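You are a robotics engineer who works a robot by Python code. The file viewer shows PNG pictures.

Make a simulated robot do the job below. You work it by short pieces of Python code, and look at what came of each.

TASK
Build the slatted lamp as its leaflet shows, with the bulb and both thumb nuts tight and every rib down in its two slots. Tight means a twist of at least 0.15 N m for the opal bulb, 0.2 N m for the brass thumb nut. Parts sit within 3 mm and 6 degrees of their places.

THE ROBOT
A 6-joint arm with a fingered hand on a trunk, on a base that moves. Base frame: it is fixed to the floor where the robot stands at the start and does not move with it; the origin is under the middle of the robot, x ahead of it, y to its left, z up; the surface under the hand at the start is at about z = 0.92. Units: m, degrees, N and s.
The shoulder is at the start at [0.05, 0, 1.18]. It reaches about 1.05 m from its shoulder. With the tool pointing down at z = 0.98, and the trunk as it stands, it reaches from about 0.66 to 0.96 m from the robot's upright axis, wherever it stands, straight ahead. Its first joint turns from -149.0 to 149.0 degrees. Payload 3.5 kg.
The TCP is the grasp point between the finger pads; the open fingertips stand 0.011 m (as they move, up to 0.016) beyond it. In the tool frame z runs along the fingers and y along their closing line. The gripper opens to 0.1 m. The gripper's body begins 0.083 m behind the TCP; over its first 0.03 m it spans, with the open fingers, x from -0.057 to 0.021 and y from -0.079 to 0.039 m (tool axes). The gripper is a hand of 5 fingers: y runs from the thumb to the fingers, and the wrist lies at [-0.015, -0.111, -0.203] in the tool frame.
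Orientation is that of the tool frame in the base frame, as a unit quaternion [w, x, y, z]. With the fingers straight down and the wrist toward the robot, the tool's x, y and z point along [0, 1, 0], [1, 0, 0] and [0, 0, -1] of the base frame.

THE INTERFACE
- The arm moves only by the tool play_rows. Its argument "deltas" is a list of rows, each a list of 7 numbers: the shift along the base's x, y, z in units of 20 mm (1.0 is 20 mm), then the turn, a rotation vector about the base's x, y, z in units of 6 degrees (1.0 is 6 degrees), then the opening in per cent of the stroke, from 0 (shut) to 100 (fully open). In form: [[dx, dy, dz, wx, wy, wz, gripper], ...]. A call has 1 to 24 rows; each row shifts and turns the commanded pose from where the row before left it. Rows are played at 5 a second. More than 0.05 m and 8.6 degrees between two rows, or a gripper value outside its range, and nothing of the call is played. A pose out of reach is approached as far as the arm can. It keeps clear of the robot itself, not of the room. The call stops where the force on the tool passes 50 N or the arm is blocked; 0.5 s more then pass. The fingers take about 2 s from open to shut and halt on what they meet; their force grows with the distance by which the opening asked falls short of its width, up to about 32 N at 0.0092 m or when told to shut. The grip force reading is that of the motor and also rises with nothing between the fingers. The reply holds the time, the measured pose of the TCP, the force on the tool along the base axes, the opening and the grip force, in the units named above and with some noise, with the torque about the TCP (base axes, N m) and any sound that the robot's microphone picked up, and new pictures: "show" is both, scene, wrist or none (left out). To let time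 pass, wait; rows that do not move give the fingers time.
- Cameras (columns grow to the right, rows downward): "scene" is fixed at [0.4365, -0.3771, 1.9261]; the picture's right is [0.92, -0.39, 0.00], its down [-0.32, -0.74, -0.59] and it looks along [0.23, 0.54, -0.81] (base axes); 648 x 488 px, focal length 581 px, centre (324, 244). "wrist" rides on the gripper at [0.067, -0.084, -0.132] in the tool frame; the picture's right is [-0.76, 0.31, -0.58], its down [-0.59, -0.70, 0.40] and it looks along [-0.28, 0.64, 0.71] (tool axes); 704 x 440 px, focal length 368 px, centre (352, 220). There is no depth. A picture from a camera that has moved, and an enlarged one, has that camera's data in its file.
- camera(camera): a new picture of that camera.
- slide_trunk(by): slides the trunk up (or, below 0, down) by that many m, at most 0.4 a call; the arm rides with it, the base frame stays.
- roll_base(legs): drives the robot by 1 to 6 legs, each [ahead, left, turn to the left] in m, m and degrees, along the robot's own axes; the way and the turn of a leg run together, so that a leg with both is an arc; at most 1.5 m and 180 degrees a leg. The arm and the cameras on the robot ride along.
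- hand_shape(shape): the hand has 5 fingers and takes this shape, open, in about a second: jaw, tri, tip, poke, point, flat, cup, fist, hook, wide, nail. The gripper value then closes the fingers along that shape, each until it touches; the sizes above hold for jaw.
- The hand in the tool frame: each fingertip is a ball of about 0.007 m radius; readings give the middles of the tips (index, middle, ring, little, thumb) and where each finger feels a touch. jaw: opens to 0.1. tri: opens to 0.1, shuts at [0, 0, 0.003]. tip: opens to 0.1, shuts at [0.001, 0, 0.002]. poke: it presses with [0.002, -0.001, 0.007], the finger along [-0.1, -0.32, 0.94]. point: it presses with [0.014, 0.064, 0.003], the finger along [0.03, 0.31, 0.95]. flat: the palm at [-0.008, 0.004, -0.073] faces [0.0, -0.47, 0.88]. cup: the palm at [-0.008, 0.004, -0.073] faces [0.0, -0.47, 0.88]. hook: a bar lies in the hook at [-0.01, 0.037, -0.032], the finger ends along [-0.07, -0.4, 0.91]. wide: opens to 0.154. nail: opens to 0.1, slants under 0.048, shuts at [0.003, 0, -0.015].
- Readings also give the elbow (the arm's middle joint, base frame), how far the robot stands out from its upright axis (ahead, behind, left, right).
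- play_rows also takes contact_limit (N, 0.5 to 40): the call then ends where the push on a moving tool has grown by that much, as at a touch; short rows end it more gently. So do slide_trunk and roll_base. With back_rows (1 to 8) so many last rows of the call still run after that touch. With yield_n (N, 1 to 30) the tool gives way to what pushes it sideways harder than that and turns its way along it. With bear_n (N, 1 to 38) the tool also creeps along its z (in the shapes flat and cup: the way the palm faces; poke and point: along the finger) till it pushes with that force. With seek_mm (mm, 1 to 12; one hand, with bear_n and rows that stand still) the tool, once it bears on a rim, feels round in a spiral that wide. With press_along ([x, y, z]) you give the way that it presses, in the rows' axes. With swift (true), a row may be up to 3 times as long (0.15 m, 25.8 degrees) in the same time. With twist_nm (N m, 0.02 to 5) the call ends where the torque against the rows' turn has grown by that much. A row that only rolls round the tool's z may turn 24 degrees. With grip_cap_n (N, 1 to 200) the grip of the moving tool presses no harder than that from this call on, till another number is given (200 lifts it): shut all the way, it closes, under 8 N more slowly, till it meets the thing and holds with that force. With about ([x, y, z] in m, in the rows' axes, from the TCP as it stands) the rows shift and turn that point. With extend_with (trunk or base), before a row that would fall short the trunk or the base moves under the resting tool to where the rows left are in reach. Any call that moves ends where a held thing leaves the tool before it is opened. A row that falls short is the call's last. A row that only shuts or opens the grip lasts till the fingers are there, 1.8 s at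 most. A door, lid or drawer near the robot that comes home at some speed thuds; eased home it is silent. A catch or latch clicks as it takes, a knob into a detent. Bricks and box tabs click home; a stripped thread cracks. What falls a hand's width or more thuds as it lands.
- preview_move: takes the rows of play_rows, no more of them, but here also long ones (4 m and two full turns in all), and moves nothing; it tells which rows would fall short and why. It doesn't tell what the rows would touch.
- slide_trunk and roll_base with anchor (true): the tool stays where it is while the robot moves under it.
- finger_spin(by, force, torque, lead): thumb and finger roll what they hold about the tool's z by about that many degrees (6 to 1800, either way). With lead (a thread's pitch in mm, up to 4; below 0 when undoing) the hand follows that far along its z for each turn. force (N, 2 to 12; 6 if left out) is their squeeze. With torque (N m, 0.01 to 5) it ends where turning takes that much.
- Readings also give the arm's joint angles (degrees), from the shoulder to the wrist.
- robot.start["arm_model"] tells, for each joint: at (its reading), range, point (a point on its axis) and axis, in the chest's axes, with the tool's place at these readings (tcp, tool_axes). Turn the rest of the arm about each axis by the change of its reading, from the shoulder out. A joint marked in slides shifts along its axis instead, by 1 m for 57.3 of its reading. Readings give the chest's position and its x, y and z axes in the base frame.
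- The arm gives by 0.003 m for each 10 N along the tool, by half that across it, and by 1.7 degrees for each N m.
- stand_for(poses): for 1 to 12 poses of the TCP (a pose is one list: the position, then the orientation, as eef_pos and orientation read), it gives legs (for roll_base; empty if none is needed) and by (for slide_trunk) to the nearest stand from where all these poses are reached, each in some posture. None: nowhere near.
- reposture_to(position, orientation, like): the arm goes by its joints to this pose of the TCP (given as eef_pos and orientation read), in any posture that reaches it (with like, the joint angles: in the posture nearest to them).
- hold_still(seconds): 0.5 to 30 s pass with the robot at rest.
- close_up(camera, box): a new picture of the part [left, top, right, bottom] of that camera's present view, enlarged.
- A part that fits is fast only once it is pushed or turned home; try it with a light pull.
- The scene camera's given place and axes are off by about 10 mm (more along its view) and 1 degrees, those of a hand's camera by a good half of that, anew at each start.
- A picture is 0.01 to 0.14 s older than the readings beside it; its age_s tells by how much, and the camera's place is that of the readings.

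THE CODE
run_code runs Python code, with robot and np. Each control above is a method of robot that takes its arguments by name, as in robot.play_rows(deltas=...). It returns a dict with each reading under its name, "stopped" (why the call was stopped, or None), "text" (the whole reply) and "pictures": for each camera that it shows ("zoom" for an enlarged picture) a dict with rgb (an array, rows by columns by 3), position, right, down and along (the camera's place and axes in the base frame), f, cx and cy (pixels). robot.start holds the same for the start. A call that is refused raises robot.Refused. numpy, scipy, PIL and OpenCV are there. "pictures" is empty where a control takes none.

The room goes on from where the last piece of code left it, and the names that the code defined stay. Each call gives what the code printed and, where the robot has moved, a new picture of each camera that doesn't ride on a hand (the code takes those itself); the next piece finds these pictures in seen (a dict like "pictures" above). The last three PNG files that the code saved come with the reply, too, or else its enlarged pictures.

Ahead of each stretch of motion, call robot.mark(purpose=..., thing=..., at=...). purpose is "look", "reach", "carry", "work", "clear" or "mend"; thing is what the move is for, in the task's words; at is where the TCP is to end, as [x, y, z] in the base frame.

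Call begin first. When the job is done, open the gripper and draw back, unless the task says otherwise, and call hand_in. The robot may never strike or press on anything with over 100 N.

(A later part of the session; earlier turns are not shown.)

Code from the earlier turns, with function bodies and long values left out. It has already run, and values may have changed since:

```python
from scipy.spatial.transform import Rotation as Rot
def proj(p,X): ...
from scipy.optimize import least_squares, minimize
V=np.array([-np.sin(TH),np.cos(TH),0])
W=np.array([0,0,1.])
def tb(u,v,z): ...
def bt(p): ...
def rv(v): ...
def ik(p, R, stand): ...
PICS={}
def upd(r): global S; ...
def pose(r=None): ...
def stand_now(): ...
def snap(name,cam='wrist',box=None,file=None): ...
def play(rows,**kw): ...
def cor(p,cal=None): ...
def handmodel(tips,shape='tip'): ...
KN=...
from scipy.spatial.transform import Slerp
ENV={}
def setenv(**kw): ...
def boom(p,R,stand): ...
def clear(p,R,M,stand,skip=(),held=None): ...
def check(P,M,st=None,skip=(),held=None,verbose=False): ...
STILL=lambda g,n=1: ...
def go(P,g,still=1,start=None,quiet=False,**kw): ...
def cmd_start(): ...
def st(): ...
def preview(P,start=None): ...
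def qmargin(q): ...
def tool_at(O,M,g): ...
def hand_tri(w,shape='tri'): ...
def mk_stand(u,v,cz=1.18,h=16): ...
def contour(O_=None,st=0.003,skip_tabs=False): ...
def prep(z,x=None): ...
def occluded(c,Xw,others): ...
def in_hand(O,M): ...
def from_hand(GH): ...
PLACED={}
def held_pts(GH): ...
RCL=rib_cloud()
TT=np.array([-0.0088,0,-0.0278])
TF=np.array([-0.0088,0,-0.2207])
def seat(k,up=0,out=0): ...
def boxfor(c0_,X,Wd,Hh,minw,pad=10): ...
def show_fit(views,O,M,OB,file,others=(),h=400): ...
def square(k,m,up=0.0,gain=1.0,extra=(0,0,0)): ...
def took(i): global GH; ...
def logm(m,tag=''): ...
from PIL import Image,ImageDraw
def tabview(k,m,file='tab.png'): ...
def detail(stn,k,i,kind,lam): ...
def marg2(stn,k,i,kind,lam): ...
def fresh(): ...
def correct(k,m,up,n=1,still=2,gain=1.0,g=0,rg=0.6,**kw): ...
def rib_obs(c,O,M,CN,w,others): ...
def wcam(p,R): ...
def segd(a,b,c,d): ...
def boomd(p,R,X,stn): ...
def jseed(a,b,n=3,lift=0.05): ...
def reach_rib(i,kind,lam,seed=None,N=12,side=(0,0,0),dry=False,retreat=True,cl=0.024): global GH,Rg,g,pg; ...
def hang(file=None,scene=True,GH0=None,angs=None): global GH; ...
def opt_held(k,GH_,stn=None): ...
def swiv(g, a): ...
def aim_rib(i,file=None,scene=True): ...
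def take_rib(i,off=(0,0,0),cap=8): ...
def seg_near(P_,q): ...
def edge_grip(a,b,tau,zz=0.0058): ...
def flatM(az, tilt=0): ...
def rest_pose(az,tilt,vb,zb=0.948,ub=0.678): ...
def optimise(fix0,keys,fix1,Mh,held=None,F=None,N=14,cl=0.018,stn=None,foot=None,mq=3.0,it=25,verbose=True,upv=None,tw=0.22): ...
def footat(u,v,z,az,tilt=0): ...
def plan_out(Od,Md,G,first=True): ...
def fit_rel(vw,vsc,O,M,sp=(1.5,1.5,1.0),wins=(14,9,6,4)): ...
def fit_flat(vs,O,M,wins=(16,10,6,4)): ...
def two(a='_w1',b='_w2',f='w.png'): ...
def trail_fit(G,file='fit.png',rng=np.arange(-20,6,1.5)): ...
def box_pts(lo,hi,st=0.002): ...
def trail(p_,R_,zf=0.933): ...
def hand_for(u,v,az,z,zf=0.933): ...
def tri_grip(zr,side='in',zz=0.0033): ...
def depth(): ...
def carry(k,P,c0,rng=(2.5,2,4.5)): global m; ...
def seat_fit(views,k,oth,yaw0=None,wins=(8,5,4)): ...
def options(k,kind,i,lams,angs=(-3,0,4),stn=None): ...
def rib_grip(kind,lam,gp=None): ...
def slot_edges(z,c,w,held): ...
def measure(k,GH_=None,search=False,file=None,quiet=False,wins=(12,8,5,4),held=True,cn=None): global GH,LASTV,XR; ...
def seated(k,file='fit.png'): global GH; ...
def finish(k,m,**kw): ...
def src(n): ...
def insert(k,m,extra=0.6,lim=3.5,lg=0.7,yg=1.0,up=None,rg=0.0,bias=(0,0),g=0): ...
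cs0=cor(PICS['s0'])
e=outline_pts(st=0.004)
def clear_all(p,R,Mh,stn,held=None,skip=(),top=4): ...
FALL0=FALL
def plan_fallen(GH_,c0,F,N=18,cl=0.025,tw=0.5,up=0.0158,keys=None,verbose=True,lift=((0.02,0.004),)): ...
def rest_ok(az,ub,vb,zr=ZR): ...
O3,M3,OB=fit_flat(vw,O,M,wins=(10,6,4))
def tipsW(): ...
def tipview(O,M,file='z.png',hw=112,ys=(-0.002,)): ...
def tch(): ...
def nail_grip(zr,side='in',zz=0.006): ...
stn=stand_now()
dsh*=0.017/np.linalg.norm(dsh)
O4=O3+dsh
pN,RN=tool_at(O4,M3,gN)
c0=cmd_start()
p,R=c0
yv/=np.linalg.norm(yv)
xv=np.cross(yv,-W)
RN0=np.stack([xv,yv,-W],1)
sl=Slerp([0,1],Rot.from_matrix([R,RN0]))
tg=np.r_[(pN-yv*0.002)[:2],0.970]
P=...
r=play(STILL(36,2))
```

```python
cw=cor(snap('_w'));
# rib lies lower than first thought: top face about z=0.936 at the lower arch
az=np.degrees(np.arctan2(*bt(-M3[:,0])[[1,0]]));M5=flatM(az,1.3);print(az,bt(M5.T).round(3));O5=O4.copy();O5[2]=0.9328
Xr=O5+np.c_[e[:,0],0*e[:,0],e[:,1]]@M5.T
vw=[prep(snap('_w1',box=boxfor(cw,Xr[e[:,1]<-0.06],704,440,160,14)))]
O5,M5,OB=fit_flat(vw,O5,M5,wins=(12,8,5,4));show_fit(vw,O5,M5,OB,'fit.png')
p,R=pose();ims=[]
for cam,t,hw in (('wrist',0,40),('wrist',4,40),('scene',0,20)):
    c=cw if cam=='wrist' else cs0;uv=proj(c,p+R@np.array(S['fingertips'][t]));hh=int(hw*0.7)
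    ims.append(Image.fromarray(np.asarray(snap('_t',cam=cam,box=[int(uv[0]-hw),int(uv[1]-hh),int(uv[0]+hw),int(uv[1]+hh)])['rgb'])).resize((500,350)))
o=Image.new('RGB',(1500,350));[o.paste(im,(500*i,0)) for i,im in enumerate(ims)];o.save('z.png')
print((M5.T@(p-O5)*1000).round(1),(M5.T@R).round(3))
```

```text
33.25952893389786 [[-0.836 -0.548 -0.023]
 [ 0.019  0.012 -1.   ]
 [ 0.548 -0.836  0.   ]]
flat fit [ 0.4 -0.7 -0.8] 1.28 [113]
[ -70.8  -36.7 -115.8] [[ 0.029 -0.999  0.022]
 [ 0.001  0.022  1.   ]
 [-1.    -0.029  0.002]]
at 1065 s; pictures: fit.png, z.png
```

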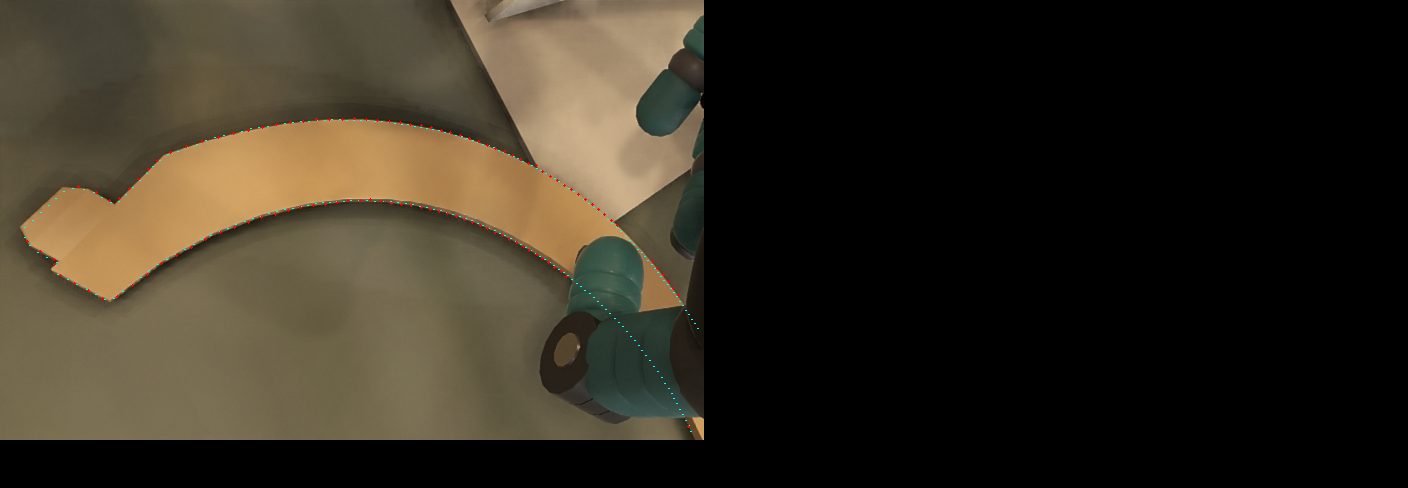

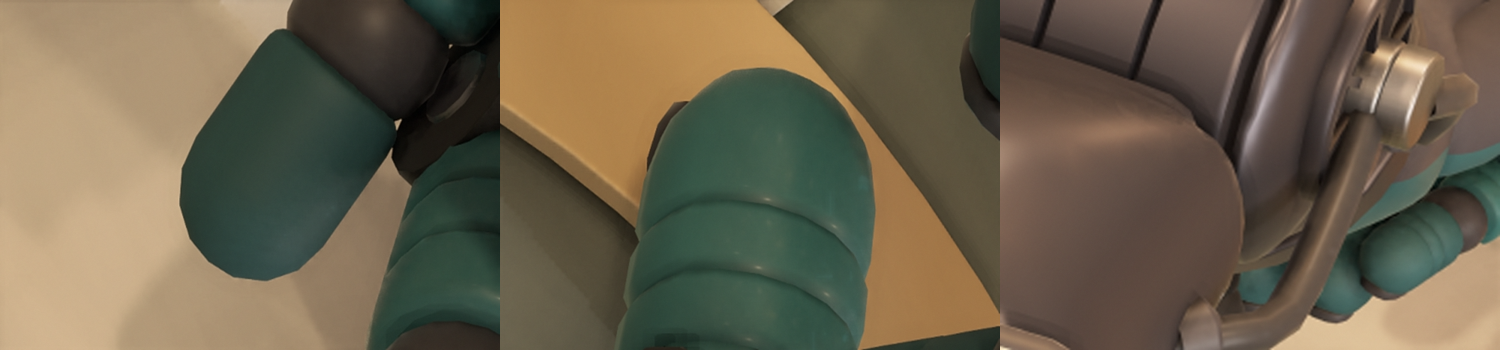

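```python
c=cor(PICS['_t']) if 0 else None
gN,wN=nail_grip(-0.1125,zz=0);pN,RN=tool_at(O5,M5,gN);pN=pN-RN[:,0]*0.002;print(gN[0],wN,bt(pN))
c0=cmd_start();res=pose()[0]-c0[0]
P=[(np.r_[pN[:2],z],RN) for z in (0.962,0.952,0.943,0.936,0.932,0.929,0.926,0.923,0.921)]
r=go(P[:3],36,still=0,start=c0,quiet=True) if 0 else None
r=go(P,36,still=0,start=c0,contact_limit=3);print(np.array(S['fingertips'])[[0,4]]*1000,tch(),(M5.T@(pose()[0]-O5)*1000).round(1))
tipview(O5,M5)
```

```text
[-0.0747  0.     -0.1126] 0.02358694041399569 [0.8596 0.1766 0.9345]
t 1068.0 stop stopped in row 9: the force on the tool changed by as much as was asked; the commanded pose now lies on the row's line, as far along as the tool got at [0.8592 0.1771 0.9272] err mm [-0.4  0.5  6.2] deg [0.3  0.13 0.11] F [-0.5  0.8  1.3] w 0.0357 gf 0.1
[[  1.8  24.8 -14.1]
 [  2.3 -24.8 -14.9]] ['touch: [[0.0047, 0.0251, -0.0054], -, -, -, -]'] [ -74.5    7.3 -111.3]
at 1068 s; pictures: scene, z.png
```

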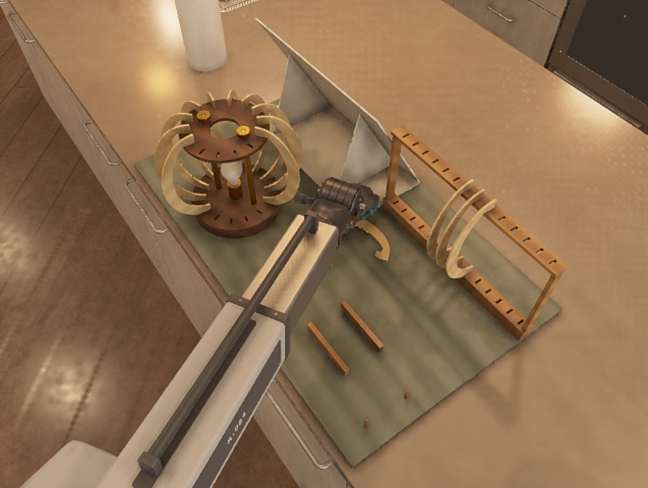

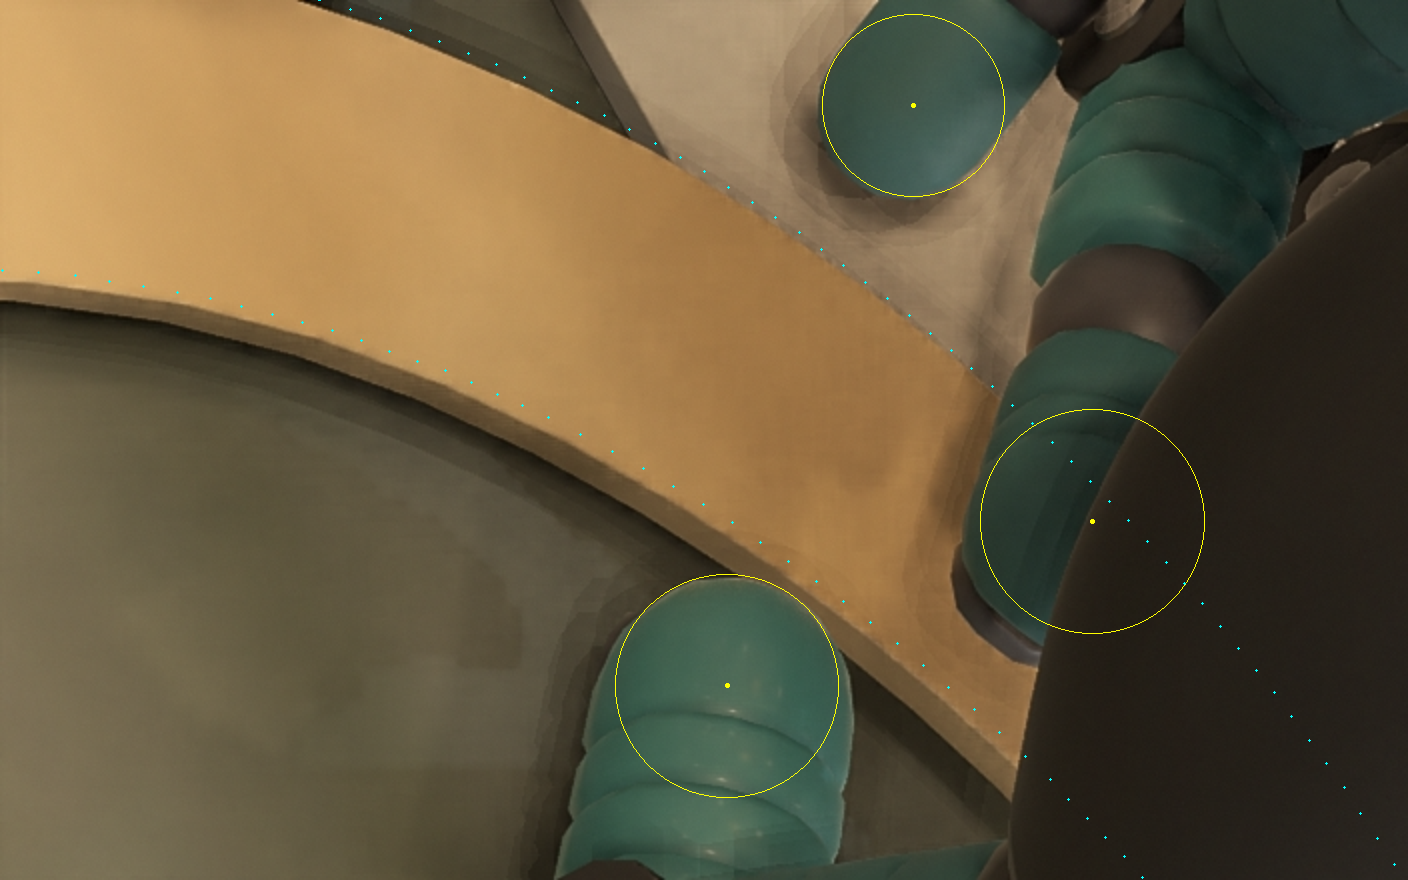

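```python
p,R=pose();pv=p+R@np.array([0,0.025,-0.0054]);ax=R[:,0];dR=rv(-ax*2.2);d=pv+dR@(p-pv)-p;print(bt(d)*1000,(dR@(R@np.array([0,-0.05,0])))[2]-(R@np.array([0,-0.05,0]))[2])
r=play([list(map(float,np.r_[d/0.02,-ax*2.2/6,36]))]+STILL(36,2),bear_n=3,grip_cap_n=5);print(r['stopped'],r['time'],bt(pose()[0]),S['contact_force'],tch())
r=play(STILL(0,3),bear_n=3,grip_cap_n=5);print(r['stopped'],r['time'],bt(pose()[0]),S['contact_force'],S['width'],S['grip_force'],np.array(S['fingertips'])[[0,4]]*1000,tch())
tipview(O5,M5)
```

```text
[ 0.2049  0.1404 -0.9501] -0.0019179474354721387
None 1069.0 [0.8607 0.1766 0.9266] [-0.3, 0.1, 3.2] ['touch: [[0.0046, 0.0252, -0.0047], -, -, -, -]']
None 1071.1 [0.8593 0.1756 0.9259] [0.1, -0.9, 5.0] 0.0168 4.8 [[  3.8  15.2 -14.7]
 [  3.6 -16.8 -14.5]] ['touch: [[0.001, 0.0131, -0.009], -, -, -, [0.004, -0.0115, -0.0094]]']
at 1071 s; pictures: scene, z.png
```

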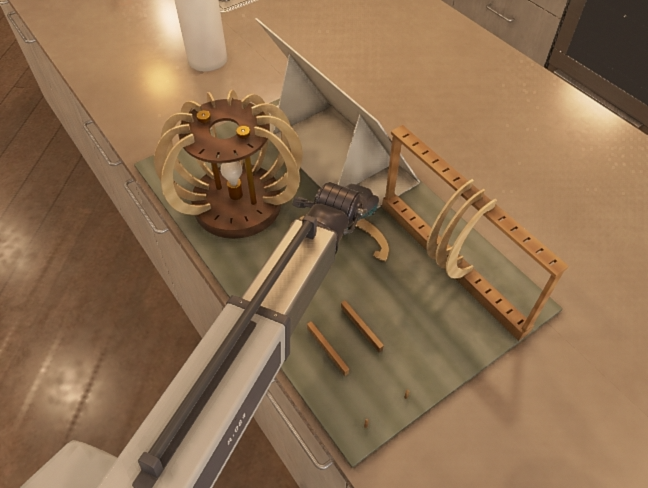

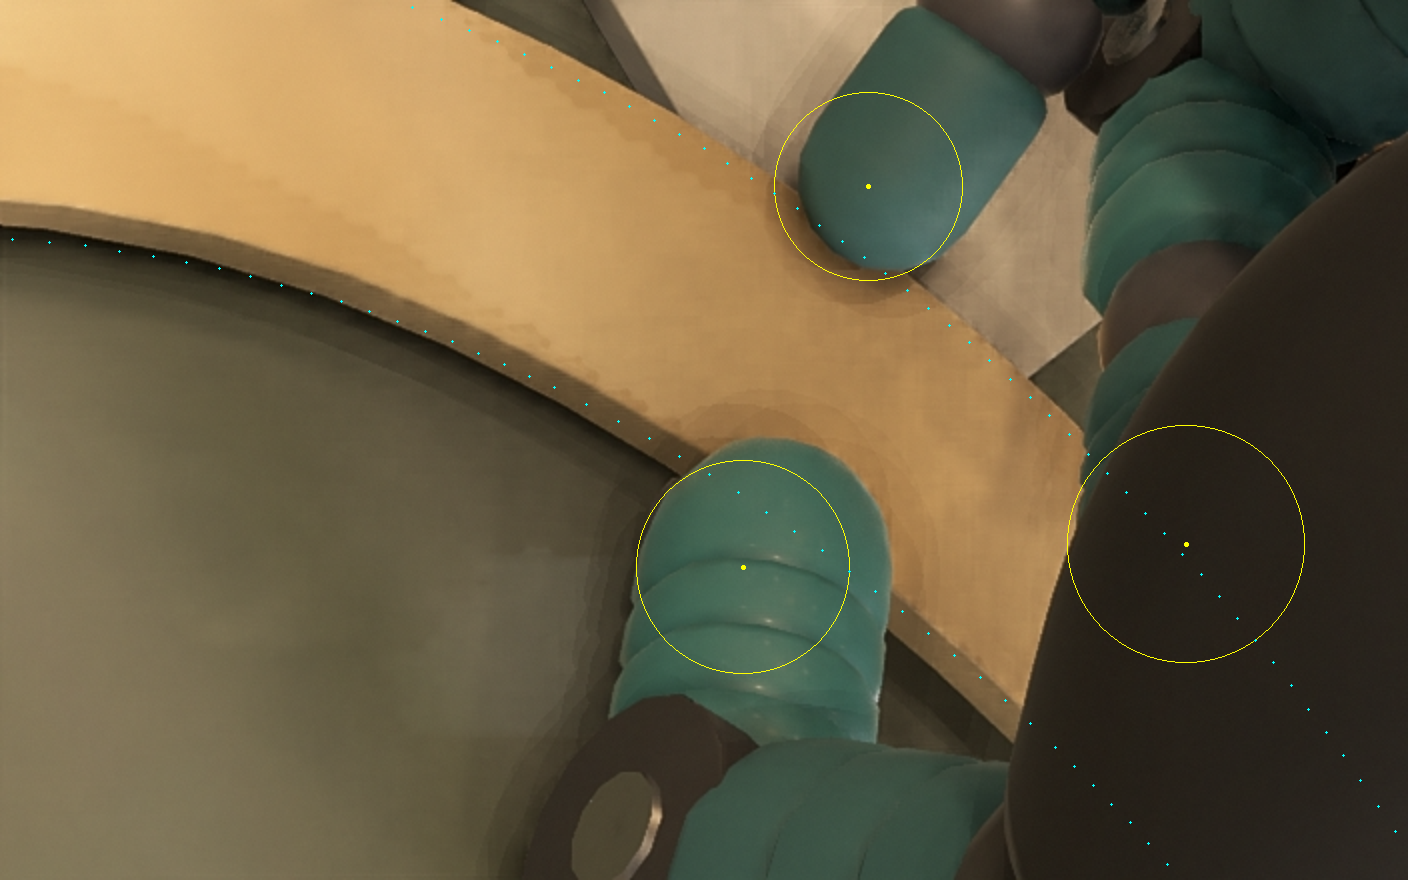

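```python
robot.mark(purpose='carry',thing='rib',at=list(map(float,tool_at(*seat(7),gN)[0])))
GHN=in_hand(O5,M5)
r=play([[0,0,0.4,0,0,0,0]]*2+STILL(0,2));print(r['stopped'],r['time'],bt(pose()[0]),S['contact_force'],S['width'],S['grip_force'],np.array(S['fingertips'])[[0,4]]*1000,tch())
tipview(*from_hand(GHN),hw=200)
```

```text
None 1072.3 [0.8611 0.1762 0.941 ] [0.0, 0.6, -0.6] 0.0168 2.9 [[  3.2  14.5 -13.7]
 [  3.6 -16.8 -14.5]] ['touch: [[-0.0007, 0.0128, -0.008], -, -, -, [0.0002, -0.0115, -0.0086]]']
at 1072 s; pictures: scene, z.png
```

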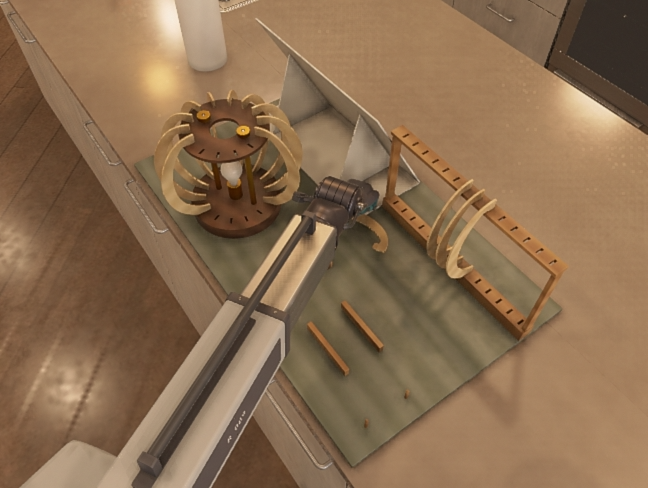

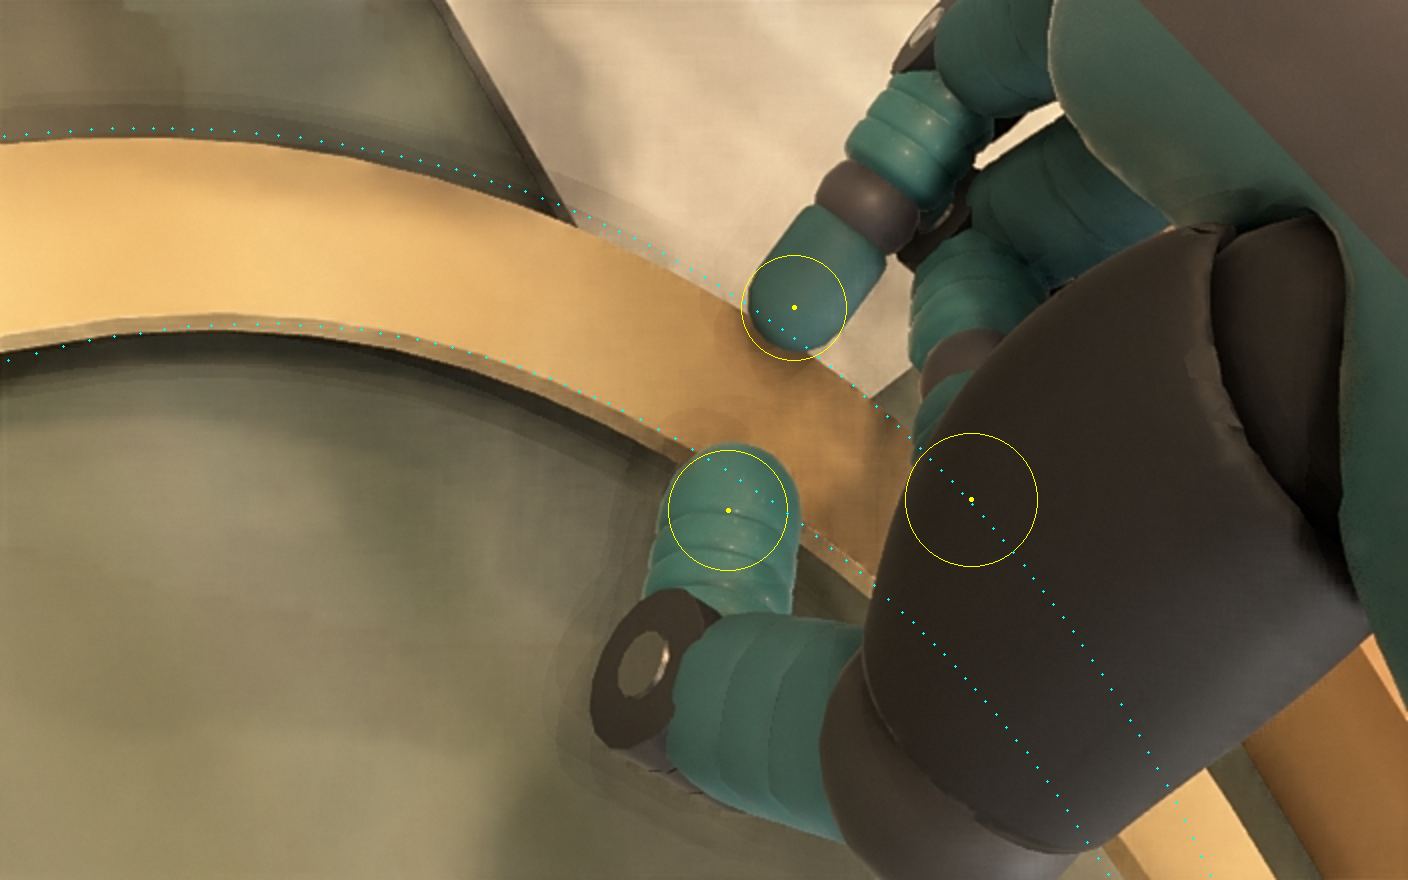

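```python
def fit_nail(GH0,file='fit.png',angs=np.arange(-20,20.1,2.5),scene=True,verbose=True):
    O,M=from_hand(GH0);p,R=pose();cw=cor(snap('_w'));Xr=O+np.c_[e[:,0],0*e[:,0],e[:,1]]@M.T
    vs=[prep(PICS['_w'])];uv=proj(cw,Xr);vis=(uv[:,0]>0)&(uv[:,0]<704)&(uv[:,1]>0)&(uv[:,1]<440)&(e[:,1]<-0.11)
    vs=[prep(snap('_w1',box=boxfor(cw,Xr[vis],704,440,200,30)))]
    if scene: vs.append(prep(snap('_s1',cam='scene',box=boxfor(cs0,Xr,648,488,96,14))))
    piv=np.array([-0.0747,0,-0.1126]);CN=contour();oth=list(PLACED.values());best=None
    def ps(x):
        M2=M@rv(x[3:6]);return O+M@(piv+x[:3]/1000)-M2@piv,M2
    for a in angs:
        x=np.array([0,0,0,a,0,0.])
        for w in (14,8,5):
            OB=[rib_obs(c,*ps(x),CN,w,oth) for c in vs]
            s=least_squares(lambda x:np.concatenate([((proj(c,ps(x)[0]+X@ps(x)[1].T)-E)*G).sum(1)/0.8 for c,(X,G,E,_) in zip(vs,OB)]+[x/np.array([1.0,0.8,2,30,6,6])*3]),x,loss='cauchy',f_scale=1.5);x=s.x
        sc=(abs(s.fun[:-6])<1.3).sum()
        if best is None or sc>best[0]: best=(sc,x,OB)
    sc,x,OB=best;O2,M2=ps(x)
    if verbose: print('x',x.round(1),'inl',sc,[len(o[0]) for o in OB],'ends z',(O2[2]).round(4),(O2+M2@np.array([0,0,-0.215]))[2].round(4),'grip',(in_hand(O2,M2)[0]*1000).round(1),np.degrees(Rot.from_matrix(gN[1].T@in_hand(O2,M2)[1]).as_rotvec()).round(1))
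    if file: show_fit(vs,O2,M2,OB,file)
    return in_hand(O2,M2)
GH1=fit_nail(GHN,angs=(-10,-5,0,5,10))
```

```text
x [ 1.5 -1.7  0.4  7.5  3.8 -4.4] inl 130 [96, 96] ends z 0.9703 0.9412 grip [ -76.1   10.4 -111.8] [-6.9  7.9 -3.6]
at 1072 s; pictures: fit.png
```

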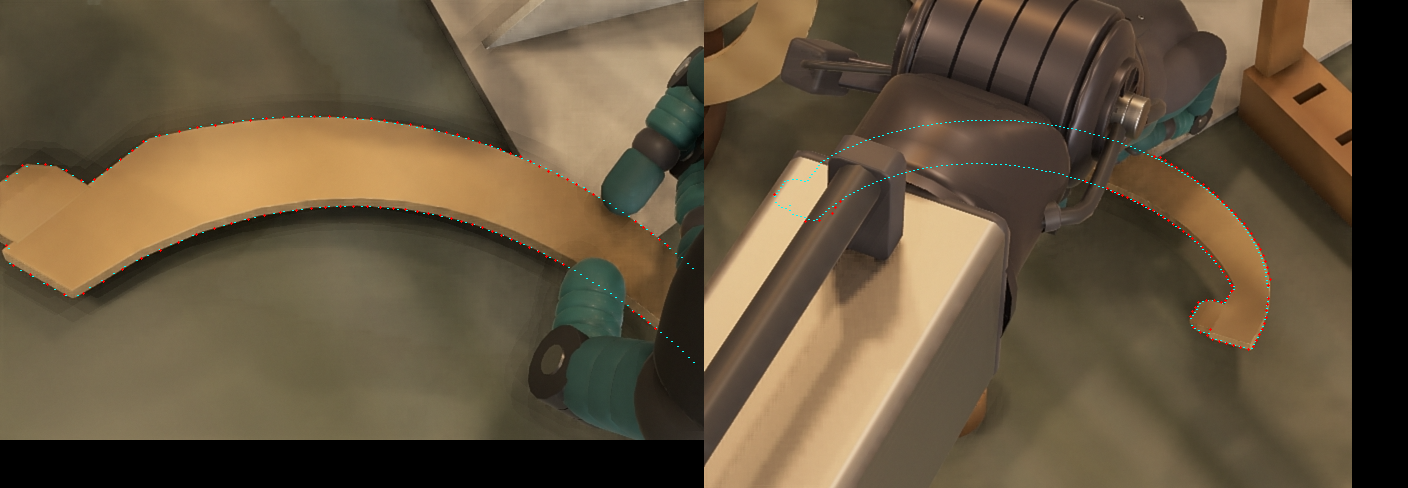

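```python
r=play([[0,0,0.4,0,0,0,0],[0,0,0.4,0,0,0,0],[0,0,0.25,0,0,0,0]]+STILL(0,2));print(r['stopped'],r['time'],bt(pose()[0]),S['width'],S['grip_force'],np.array(S['fingertips'])[[0,4]]*1000,tch())
GH2=fit_nail(GH1,angs=(-5,0,5,10,15))
```

```text
None 1073.4 [0.8611 0.1756 0.9612] 0.0164 3.3 [[  3.2  14.5 -13.7]
 [  3.6 -16.8 -14.5]] ['touch: [[-0.0016, 0.0131, -0.0067], -, -, -, [-0.0008, -0.0106, -0.0072]]']
x [-0.2  0.  -0.1  0.7 -0.6 -3.3] inl 104 [95, 84] ends z 0.9959 0.9651 grip [ -76.5   10.3 -111.8] [-10.2   8.4  -3.1]
at 1073 s; pictures: scene, fit.png
```

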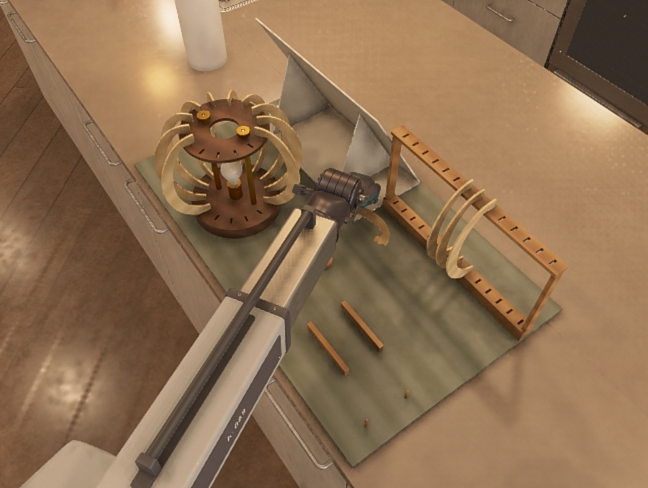

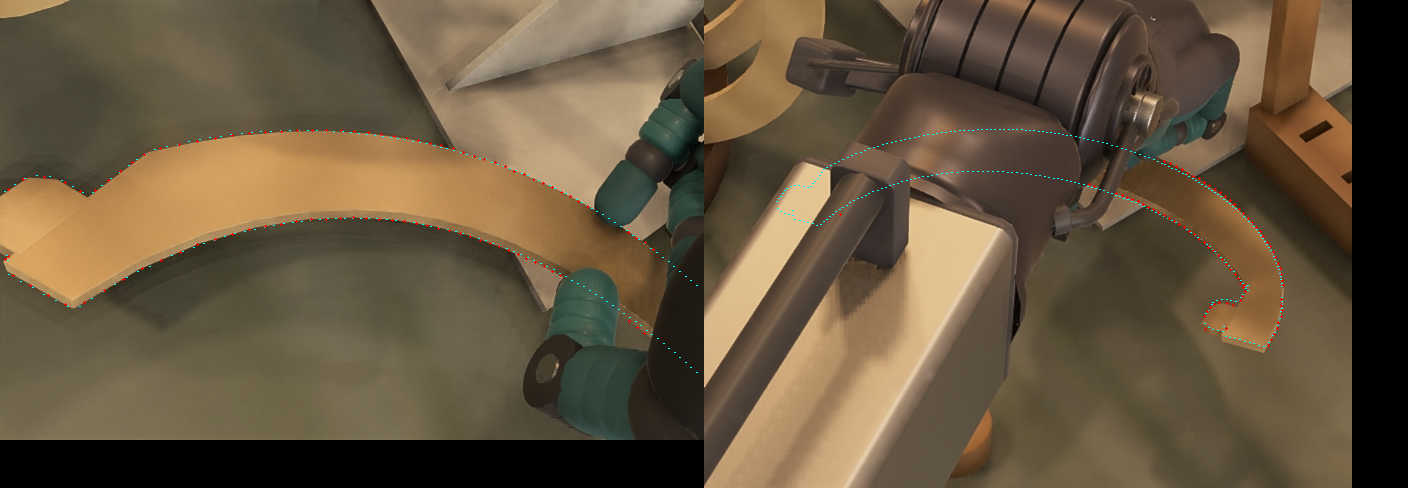

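```python
GH2=fit_nail(GH1,angs=(-3,-1.5,0,1.5,3));GH2=fit_nail(GH2,angs=(-2,-1,0,1))
print((GH2[0]+np.array(S['fingertips'])[[0,4]]@GH2[1].T)*1000)
def hand_nail(w=0.017):
    tips=np.array([[0.003,w/2+0.007,-0.0142],[-0.007,-0.012,-0.036],[-0.0235,-0.018,-0.046],[-0.032,-0.016,-0.054],[0.003,-w/2-0.0075,-0.0145]])
    M,l=handmodel(tips);M=np.r_[M,KN[1:]];l=np.r_[l,['k']*3];keep=~((l=='palm')&(M[:,0]-M[:,3]<-0.059));M[~keep,0]=-0.059+M[~keep,3]
    ex=np.array([[0.003,-0.025,-0.0155,0.009],[0.003,-0.036,-0.017,0.011],[0.003,-0.046,-0.022,0.013],[0.003,0.025,-0.019,0.009],[0.003,0.034,-0.025,0.01]])
    return np.r_[M,ex],np.r_[l,['t2']*3,['f02']*2]
p,R=tool_at(*seat(7),GH2);print(clear_all(p,R,hand_nail(),stn,skip=('fallen',)),bt(R.T).round(2))
for u,v,h in ((0.165,-0.26,16),(0.165,-0.32,16),(0.165,-0.38,16),(0.165,-0.44,16),(0.12,-0.32,16),(0.12,-0.38,16)):
    st_=mk_stand(u,v,1.209,h);qs=[ik(*tool_at(*seat(7,a,b),GH2),st_)[0] for a,b in ((0,0),(0.026,0.018))]
    print(u,v,qs[0].round(0),[round(qmargin(q),1) for q in qs],'later',[np.round(marg2(st_,k,i,'B',29),0).tolist() for k,i in ((10,9),(9,8),(8,7))])
```

```text
x [-0.2 -0.   0.1  0.7 -0.6 -3.4] inl 106 [95, 84] ends z 0.996 0.9653 grip [ -76.5   10.3 -112. ] [-10.3   8.4  -3.2]
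x [-0.   0.  -0.1  0.  -0.   0.1] inl 108 [95, 87] ends z 0.9958 0.9651 grip [ -76.5   10.3 -111.9] [-10.2   8.4  -3.2]
[[ -88.154    -6.1071 -113.7266]
 [ -57.2435   -1.3035 -112.3258]]
[(-22, 'L11', 'wrist'), (21, 'ring', 'flange'), (36, 'base', 'cam'), (38, 'L12', 'wrist')] [[ 0.13 -0.09 -0.99]
 [-0.8  -0.6  -0.05]
 [-0.58  0.8  -0.15]]
0.165 -0.26 [ -24.   82.    0.   14.   75. -121.  168.] [np.float64(-6.2), np.float64(-6.4)] later [[22.0, 20.0], [20.0, 13.0], [19.0, 22.0]]
0.165 -0.32 [ -28.   83.    0.   16.   76. -118.  170.] [np.float64(-3.0), np.float64(-3.0)] later [[19.0, 29.0], [18.0, 24.0], [16.0, 28.0]]
0.165 -0.38 [ -31.   83.    0.   18.   77. -115.  171.] [np.float64(-0.0), np.float64(-0.9)] later [[16.0, 35.0], [12.0, 35.0], [9.0, 27.0]]
0.165 -0.44 [ -34.   83.    0.   21.   78. -112.  172.] [np.float64(-7.1), np.float64(-2.8)] later [[8.0, 25.0], [4.0, 27.0], [0.0, 15.0]]
0.12 -0.32 [ -25.   83.    0.   18.   75. -120.  169.] [np.float64(-5.2), np.float64(-5.3)] later [[14.0, 35.0], [11.0, 30.0], [8.0, 31.0]]
0.12 -0.38 [ -29.   83.    0.   20.   76. -117.  171.] [np.float64(-4.1), np.float64(-2.3)] later [[7.0, 29.0], [4.0, 33.0], [0.0, 24.0]]
at 1073 s; pictures: fit.png
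```

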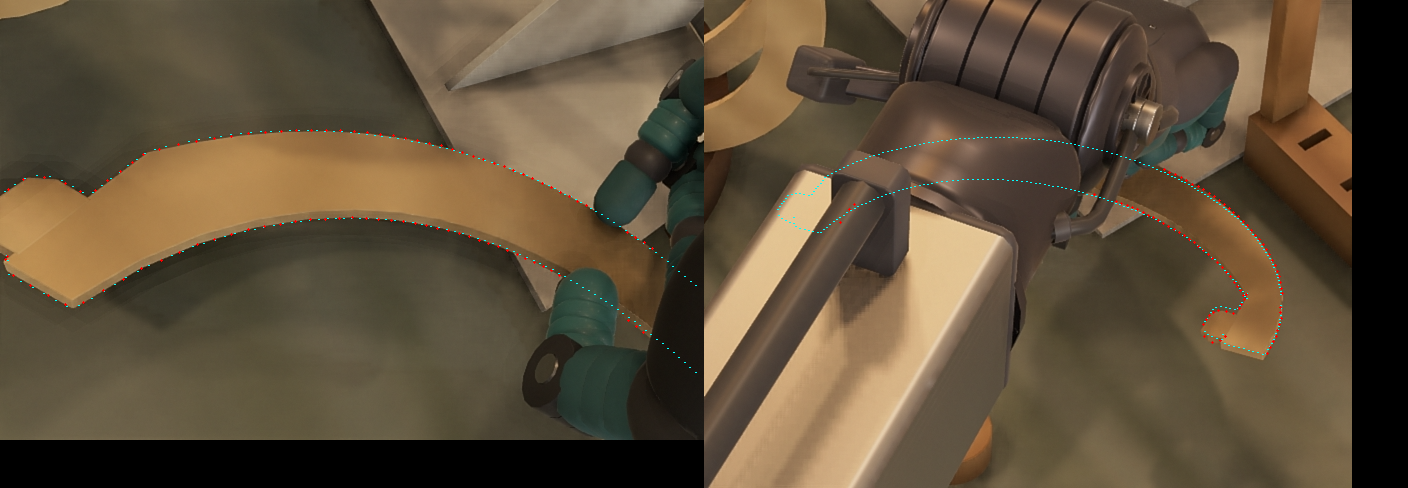

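```python
def los(o,X,sph):
    D=X-o;L=np.linalg.norm(D);D=D/L;t=np.clip((sph[:,:3]-o)@D,0.03,L);return (np.linalg.norm(sph[:,:3]-o-t[:,None]*D,axis=1)-sph[:,3]).min()
def vis_report(k,g_,w,st_):
    O,M=seat(k,0.011);p,R=tool_at(O,M,g_);H,l=hand_tri(w);Hs=np.c_[p+H[:,:3]@R.T,H[:,3]];B=boom(p,R,st_);c=wcam(p,R);o=[]
    for nm,T in (('top',TT),('foot',TF)):
        X=O+M@T;uv=proj(c,X);o.append(f"{nm}: scene {los(cs0['position'],X,np.r_[Hs,B])*1000:.0f}{'h' if occluded(cs0,X[None],list(PLACED.values()))[0] else ''} wrist {uv.round(0)} {los(c['position'],X,Hs[l!='cam'])*1000:.0f}{'h' if occluded(c,X[None],list(PLACED.values()))[0] else ''}")
    qs=[ik(*tool_at(*seat(k,a,b),g_),st_)[0] for a,b in ((0,0),(0.026,0.018))]
    print('  ',' | '.join(o),[round(qmargin(q)) for q in qs],clear_all(*tool_at(*seat(k),g_),hand_tri(w+0.01),st_,skip=('fallen',),top=2))
st2=mk_stand(0.165,-0.34,1.209,16)
for side,zrs in (('in',(-0.135,-0.145,-0.155)),('out',(-0.07,-0.085,-0.10,-0.11))):
    for zr in zrs:
        g_,w=tri_grip(zr,side)
        for k in ((7,) if side=='in' else (7,8)): print(side,zr,k);vis_report(k,g_,w,st2)
```

```text
in -0.135 7
   top: scene 94 wrist [470. 603.] 24h | foot: scene -9 wrist [104. 256.] 60 [7, 7] [(25, 'L11', 'wrist'), (29, 'base', 'cam')]
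in -0.145 7
   top: scene 102 wrist [462. 654.] 26h | foot: scene 0 wrist [150. 237.] 58 [10, 10] [(25, 'L11', 'cam'), (31, 'base', 'cam')]
in -0.155 7
   top: scene 110 wrist [466. 687.] 27h | foot: scene -1 wrist [184. 239.] 56 [11, 11] [(19, 'L11', 'cam'), (29, 'base', 'cam')]
out -0.07 7
   top: scene 45 wrist [297. 172.] 43 | foot: scene -6 wrist [523. 261.] -11 [11, 6] [(38, 'ring', 'f00'), (43, 'L6', 'f02')]
out -0.07 8
   top: scene 45 wrist [297. 172.] 43 | foot: scene 15 wrist [523. 261.] -11 [30, 25] [(38, 'ring', 'f00'), (58, 'slA', 'f00')]
out -0.085 7
   top: scene 57 wrist [285. 149.] 51 | foot: scene -19 wrist [520. 275.] -13 [11, 6] [(45, 'L6', 'f02'), (50, 'ring', 'f00')]
out -0.085 8
   top: scene 57 wrist [285. 149.] 51 | foot: scene 6 wrist [520. 275.] -13 [30, 25] [(50, 'ring', 'f00')]
out -0.1 7
   top: scene 69 wrist [276. 128.] 53 | foot: scene -8 wrist [515. 289.] -14 [12, 7] [(45, 'L6', 'f12')]
out -0.1 8
   top: scene 69 wrist [276. 128.] 53 | foot: scene -7 wrist [515. 289.] -14 [30, 25] [(59, 'slA', 'f10')]
out -0.11 7
   top: scene 76 wrist [280. 113.] 53 | foot: scene -8 wrist [512. 305.] -12 [13, 8] [(45, 'L6', 'f12'), (55, 'mat', 'wrist')]
out -0.11 8
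   top: scene 76 wrist [280. 113.] 53 | foot: scene -2 wrist [512. 305.] -12 [32, 27] [(46, 'sticks', 'wrist'), (55, 'holder', 'wrist')]
at 1073 s; pictures: none, as the robot has not moved
```

```python
def stick_rest(az=10,xs=-0.074,zs=-0.121,tilt=9.6):
    M0=flatM(az,0);O0=tb(0.718,0.012,0.945+0.002)-M0@np.array([xs,0,zs]);pv=tb(0.713,0.012,0.945);dR=rv(-V*tilt)
    return pv+dR@(O0-pv),dR@M0
OR_,MR_=stick_rest();print('ends',bt(OR_),bt(OR_+MR_@np.array([0,0,-0.212])),'belly',bt(OR_+MR_@np.array([-0.0747,0,-0.11])))
# grip with the physically expected roll
GHn=(np.array([-0.0747,0.0068,-0.1115]),gN[1]@rv([-3.5,8.0,-3.3]));print((GHn[0]+np.array(S['fingertips'])[[0,4]]@GHn[1].T)*1000)
gE,wE=tri_grip(-0.147)
for u,v in ((0.165,-0.34),(0.15,-0.33),(0.14,-0.32),(0.15,-0.36)):
    st_=mk_stand(u,v,1.209,16);o=[]
    for P_ in (tool_at(OR_,MR_,GHn),tool_at(OR_+W*0.04,MR_,GHn),tool_at(OR_,MR_,gE),tool_at(OR_+W*0.04,MR_,gE),tool_at(*seat(7),gE),tool_at(*seat(7,0.026,0.018),gE)):
        q=ik(*P_,st_)[0];o.append((round(qmargin(q),1),round(q[3],1)))
    print(u,v,[(float(a),float(b)) for a,b in o],'later',[np.round(marg2(st_,k,i,'B',29),0).tolist() for k,i in ((10,9),(9,8),(8,7))])
st_=mk_stand(0.15,-0.34,1.209,16)
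print(clear_all(*tool_at(OR_,MR_,GHn),hand_nail(0.036),st_,skip=('fallen',)),clear_all(*tool_at(OR_,MR_,gE),hand_tri(0.034),st_,skip=('fallen',)))
```

```text
ends [ 0.6665 -0.12    0.9392] [0.6302 0.0888 0.933 ] belly [0.7202 0.0013 0.9482]
[[ -88.1489   -8.1205 -113.6651]
 [ -56.9075   -6.937  -111.9143]]
0.165 -0.34 [(-4.9, -1.2), (-6.5, -1.6), (0.2, 0.0), (-0.9, -0.2), (9.6, 14.3), (9.5, 13.1)] later [[18.0, 33.0], [17.0, 28.0], [14.0, 28.0]]
0.15 -0.33 [(-3.4, -0.8), (-4.9, -1.2), (1.5, 0.4), (0.4, 0.1), (8.3, 14.5), (8.2, 13.3)] later [[18.0, 33.0], [15.0, 28.0], [12.0, 29.0]]
0.14 -0.32 [(-2.7, -0.7), (-4.2, -1.1), (2.0, 0.5), (1.0, 0.2), (7.3, 14.6), (7.1, 13.4)] later [[17.0, 33.0], [15.0, 27.0], [11.0, 30.0]]
0.15 -0.36 [(0.4, 0.1), (-1.1, -0.3), (5.6, 1.4), (4.6, 1.2), (9.9, 15.7), (9.8, 14.5)] later [[15.0, 35.0], [12.0, 33.0], [8.0, 28.0]]
[(8, 'mat', 't2'), (8, 'sticks', 'f11'), (15, 'counter', 't2')] [(5, 'mat', 't2'), (11, 'counter', 't2'), (24, 'sticks', 't2'), (29, 'holder', 'f01')]
at 1073 s; pictures: none, as the robot has not moved
```

```python
Xr0=FALL0[0]+np.c_[e[:,0],0*e[:,0],e[:,1]]@FALL0[1].T;zc=cor(snap('_t',cam='scene',box=boxfor(cs0,Xr0,648,488,96,12)))
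def unp(c,u,v,z):
    d=c['along']+c['right']*(u-c['cx'])/c['f']+c['down']*(v-c['cy'])/c['f'];return c['position']+d*(z-c['position'][2])/d[2]
for zt in (0.944,0.947,0.950):
    C=unp(zc,459/2,789/2,zt);print(zt,bt(C),'dia',np.linalg.norm(unp(zc,372/2,789/2,zt)-unp(zc,546/2,789/2,zt)).round(4),'front top',bt(unp(zc,459/2,861/2,zt)),'front bottom',bt(unp(zc,462/2,905/2,0.9308)))
```

```text
0.944 [0.7478 0.1152 0.944 ] dia 0.0338 front top [0.7381 0.1013 0.944 ] front bottom [0.7379 0.1    0.9308]
0.947 [0.7466 0.1135 0.947 ] dia 0.0337 front top [0.7369 0.0996 0.947 ] front bottom [0.7379 0.1    0.9308]
0.95 [0.7454 0.1117 0.95  ] dia 0.0336 front top [0.7357 0.0979 0.95  ] front bottom [0.7379 0.1    0.9308]
at 1073 s; pictures: 2546_zoom.png
```

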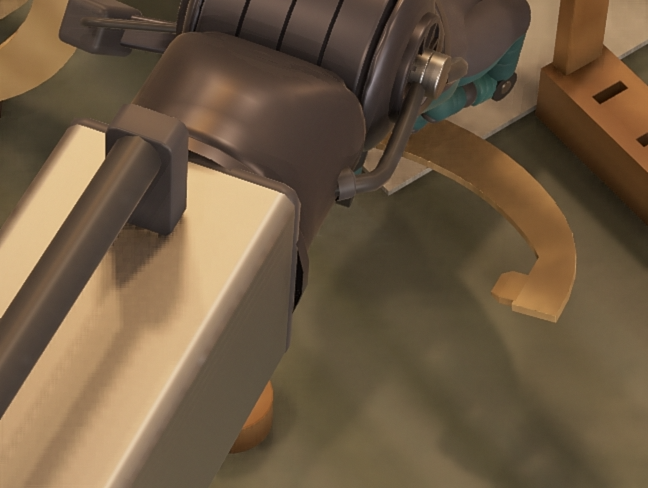

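```python
HC=tb(0.7468,0.1135,0.946)
a_=np.linspace(0,2*np.pi,60,endpoint=False);setenv(holder=np.array([HC+tb(r_*np.cos(t),r_*np.sin(t),dz) for t in a_ for r_,dz in ((0.017,0),(0.012,0),(0.008,0),(0.017,-0.005),(0.017,-0.01))]))
def holder_rest(az,xs=-0.069,zs=-0.108):
    M0=flatM(az,0);tilt=np.degrees(np.arcsin(0.0152/-xs));M_=flatM(az,tilt);rim=HC+M0[:,0]*0.017
    return rim-M_@np.array([xs,0.002,zs]),M_
stn=stand_now()
for az in (10,0,-10,-20):
    OR_,MR_=holder_rest(az);o=[]
    for P_ in (tool_at(OR_,MR_,GHn),tool_at(OR_+W*0.03,MR_,GHn),tool_at(OR_,MR_,gE),tool_at(OR_+W*0.04,MR_,gE)):
        q=ik(*P_,stn)[0];o.append(float(round(q[3],1)))
    X=OR_+RCL@MR_.T
    print(az,'ends',bt(OR_),bt(OR_+MR_@np.array([0,0,-0.212])),o,[(k,int(ENV[k].query(X)[0].min()*1000)) for k in ('sticks','base','L11','holder')])
    print('   ',clear_all(*tool_at(OR_,MR_,GHn),hand_nail(0.036),stn,skip=('fallen','counter')),clear_all(*tool_at(OR_,MR_,gE),hand_tri(0.034),stn,skip=('fallen','counter')))
```

```text
10 ends [ 0.6821 -0.0076  0.9328] [0.6453 0.2012 0.9328] [0.0, -0.3, 1.2, 0.9] [('sticks', 0), ('base', 50), ('L11', 97), ('holder', 0)]
    [(6, 'mat', 't2'), (9, 'holder', 'f11')] [(6, 'mat', 't2'), (20, 'holder', 'f12')]
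0 ends [0.6621 0.0055 0.9328] [0.6621 0.2175 0.9328] [0.5, 0.2, 2.0, 1.7] [('sticks', 10), ('base', 34), ('L11', 82), ('holder', 0)]
    [(7, 'mat', 't2'), (9, 'holder', 'f11')] [(5, 'mat', 't2'), (20, 'holder', 'f12')]
-10 ends [0.6446 0.0219 0.9328] [0.6814 0.2306 0.9328] [1.4, 1.1, 3.1, 2.9] [('sticks', 9), ('base', 22), ('L11', 68), ('holder', 0)]
    [(7, 'mat', 't2'), (9, 'holder', 'f11')] [(5, 'mat', 't2'), (20, 'holder', 'f12')]
-20 ends [0.6302 0.041  0.9328] [0.7027 0.2402 0.9328] [2.6, 2.3, 4.4, 4.2] [('sticks', 24), ('base', 16), ('L11', 51), ('holder', 0)]
    [(6, 'mat', 't2'), (9, 'holder', 'f11')] [(5, 'mat', 't2'), (20, 'holder', 'f12'), (59, 'L11', 'f00')]
at 1073 s; pictures: none, as the robot has not moved
```

```python
OR_,MR_=holder_rest(-13);c0=cmd_start();p,R=c0;p1,R1=tool_at(OR_+W*0.017,MR_,GHn);print(bt(p),bt(p1))
sl=Slerp([0,1],Rot.from_matrix([R,R1]));fs=np.cumsum([0.3,0.7,1,1,1,1,1,1,1,0.7,0.3]);fs/=fs[-1]
P=[(p+(p1-p)*f+(W*0.012-V*0.012)*np.sin(np.pi*f),sl(f).as_matrix()) for f in fs]
Qs,Cl=check(P,hand_nail(),held=held_pts(GHn),skip=('fallen',));print([(int(c[0]*1000),c[1]) for c in Cl],preview(P,c0)['text'][:24])
assert min(c[0] for c in Cl)>0.008
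robot.mark(purpose='mend',thing='rib',at=list(map(float,tool_at(OR_,MR_,GHn)[0])))
r=go(P,0,still=2,start=c0);print(np.array(S['fingertips'])[[0,4]]*1000,tch())
GH3=fit_nail(GHn,angs=(-6,-3,0,3,6))
```

```text
[0.8596 0.1765 0.9625] [0.7375 0.1192 0.9596]
n 11 qmin [-28.5  79.9   1.6 -50.4 -49.2  -0.3] qmax [-16.   85.5   9.3   0.6 -40.7  78.4] dq 9.9 clear (0.0149, 'sticks', 'held') at 10
[(22, 'mat'), (24, 'mat'), (26, 'mat'), (28, 'mat'), (28, 'holder'), (25, 'holder'), (22, 'holder'), (19, 'holder'), (19, 'holder'), (15, 'sticks'), (14, 'sticks')] every row is in reach
fi
t 1076.1 stop None at [0.7361 0.1187 0.9593] err mm [-1.4 -0.5 -0.3] deg [-0.1   0.11 -0.01] F [-0.1  0.6 -0.1] w 0.0157 gf 3.2
[[  3.9  15.1 -14.1]
 [  3.6 -16.8 -14.5]] ['touch: [[-0.0011, 0.0133, -0.0071], -, -, -, [0.0008, -0.011, -0.0078]]']
x [-2.4 -2.7  0.3  2.9 -1.1  0.2] inl 153 [92, 104] ends z 0.9586 0.9468 grip [ -72.3    9.5 -112.4] [-3.4 10.8 -2.1]
at 1076 s; pictures: scene, fit.png
```

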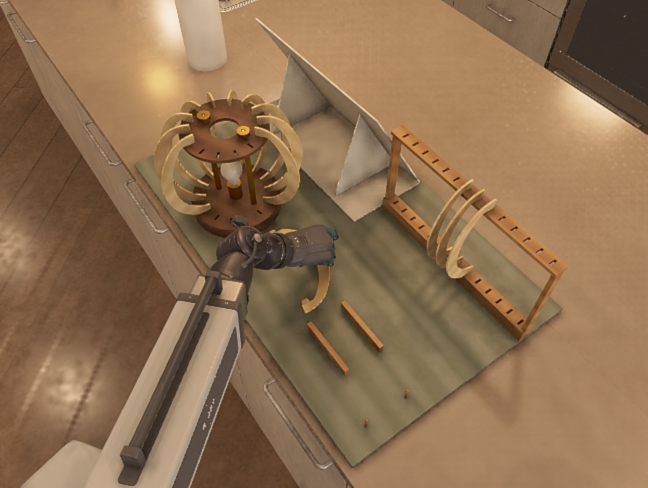

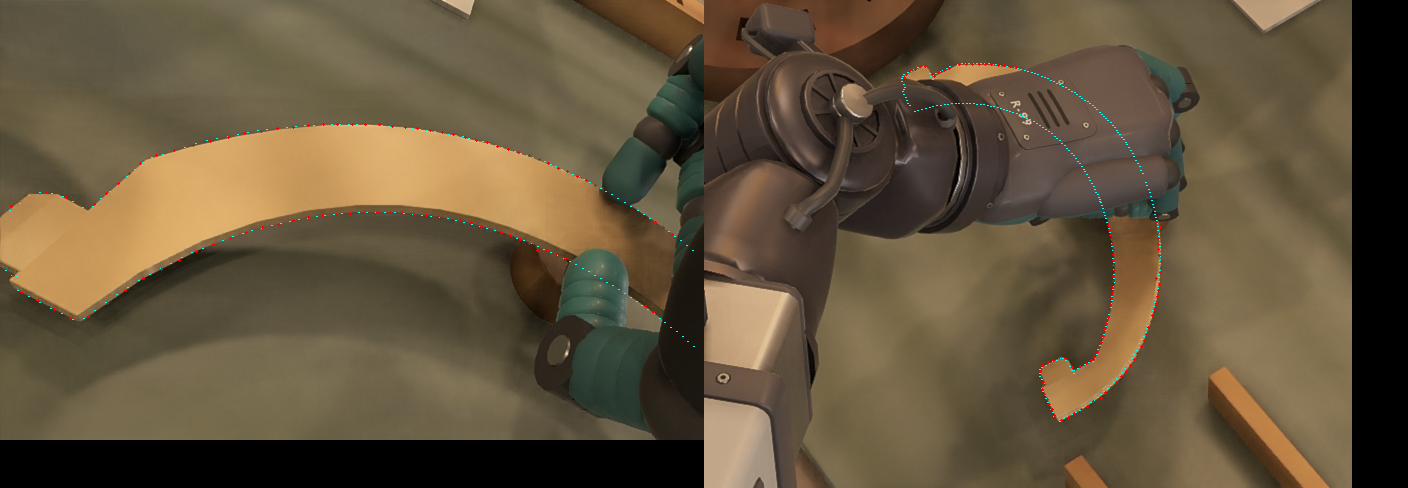

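```python
c0=cmd_start();p,R=pose();p1,R1=tool_at(OR_,MR_,GH3);d=p1-p;dR=R1@R.T;w=np.degrees(Rot.from_matrix(dR).as_rotvec());print(bt(d)*1000,bt(w))
rows=[np.r_[d[:2]/2/0.02,-0.005/0.02,w/2/6,0]]*2;D=-d[2]-0.010+0.002;n=int(np.ceil(D/0.002));rows+=[np.r_[0,0,-D/n/0.02,0,0,0,0]]*n
r=play([list(map(float,x)) for x in rows]+STILL(0,1),contact_limit=1.8);print(r['stopped'],r['time'],bt(pose()[0]-p1)*1000,S['contact_force'],S['width'],S['grip_force'],tch())
GH4=fit_nail(GH3,angs=(-3,0,3))
```

```text
[ -0.1537   1.7604 -19.8728] [ 3.1157 -0.5522 -0.4111]
stopped in row 8: the force on the tool changed by as much as was asked; the commanded pose now lies on the row's line, as far along as the tool got 1078.3 [2.2248 0.2473 2.8728] [0.1, 0.4, -0.1] 0.0162 2.6 ['touch: [[0.0, 0.0149, -0.0072], -, -, -, [0.0006, -0.01, -0.0086]]']
x [ 2.4  0.1  2.   0.9 -0.7 -4.3] inl 139 [91, 127] ends z 0.9424 0.9377 grip [ -75.4    9.3 -114.5] [-7.8 11.6 -1.8]
at 1078 s; pictures: scene, fit.png
```

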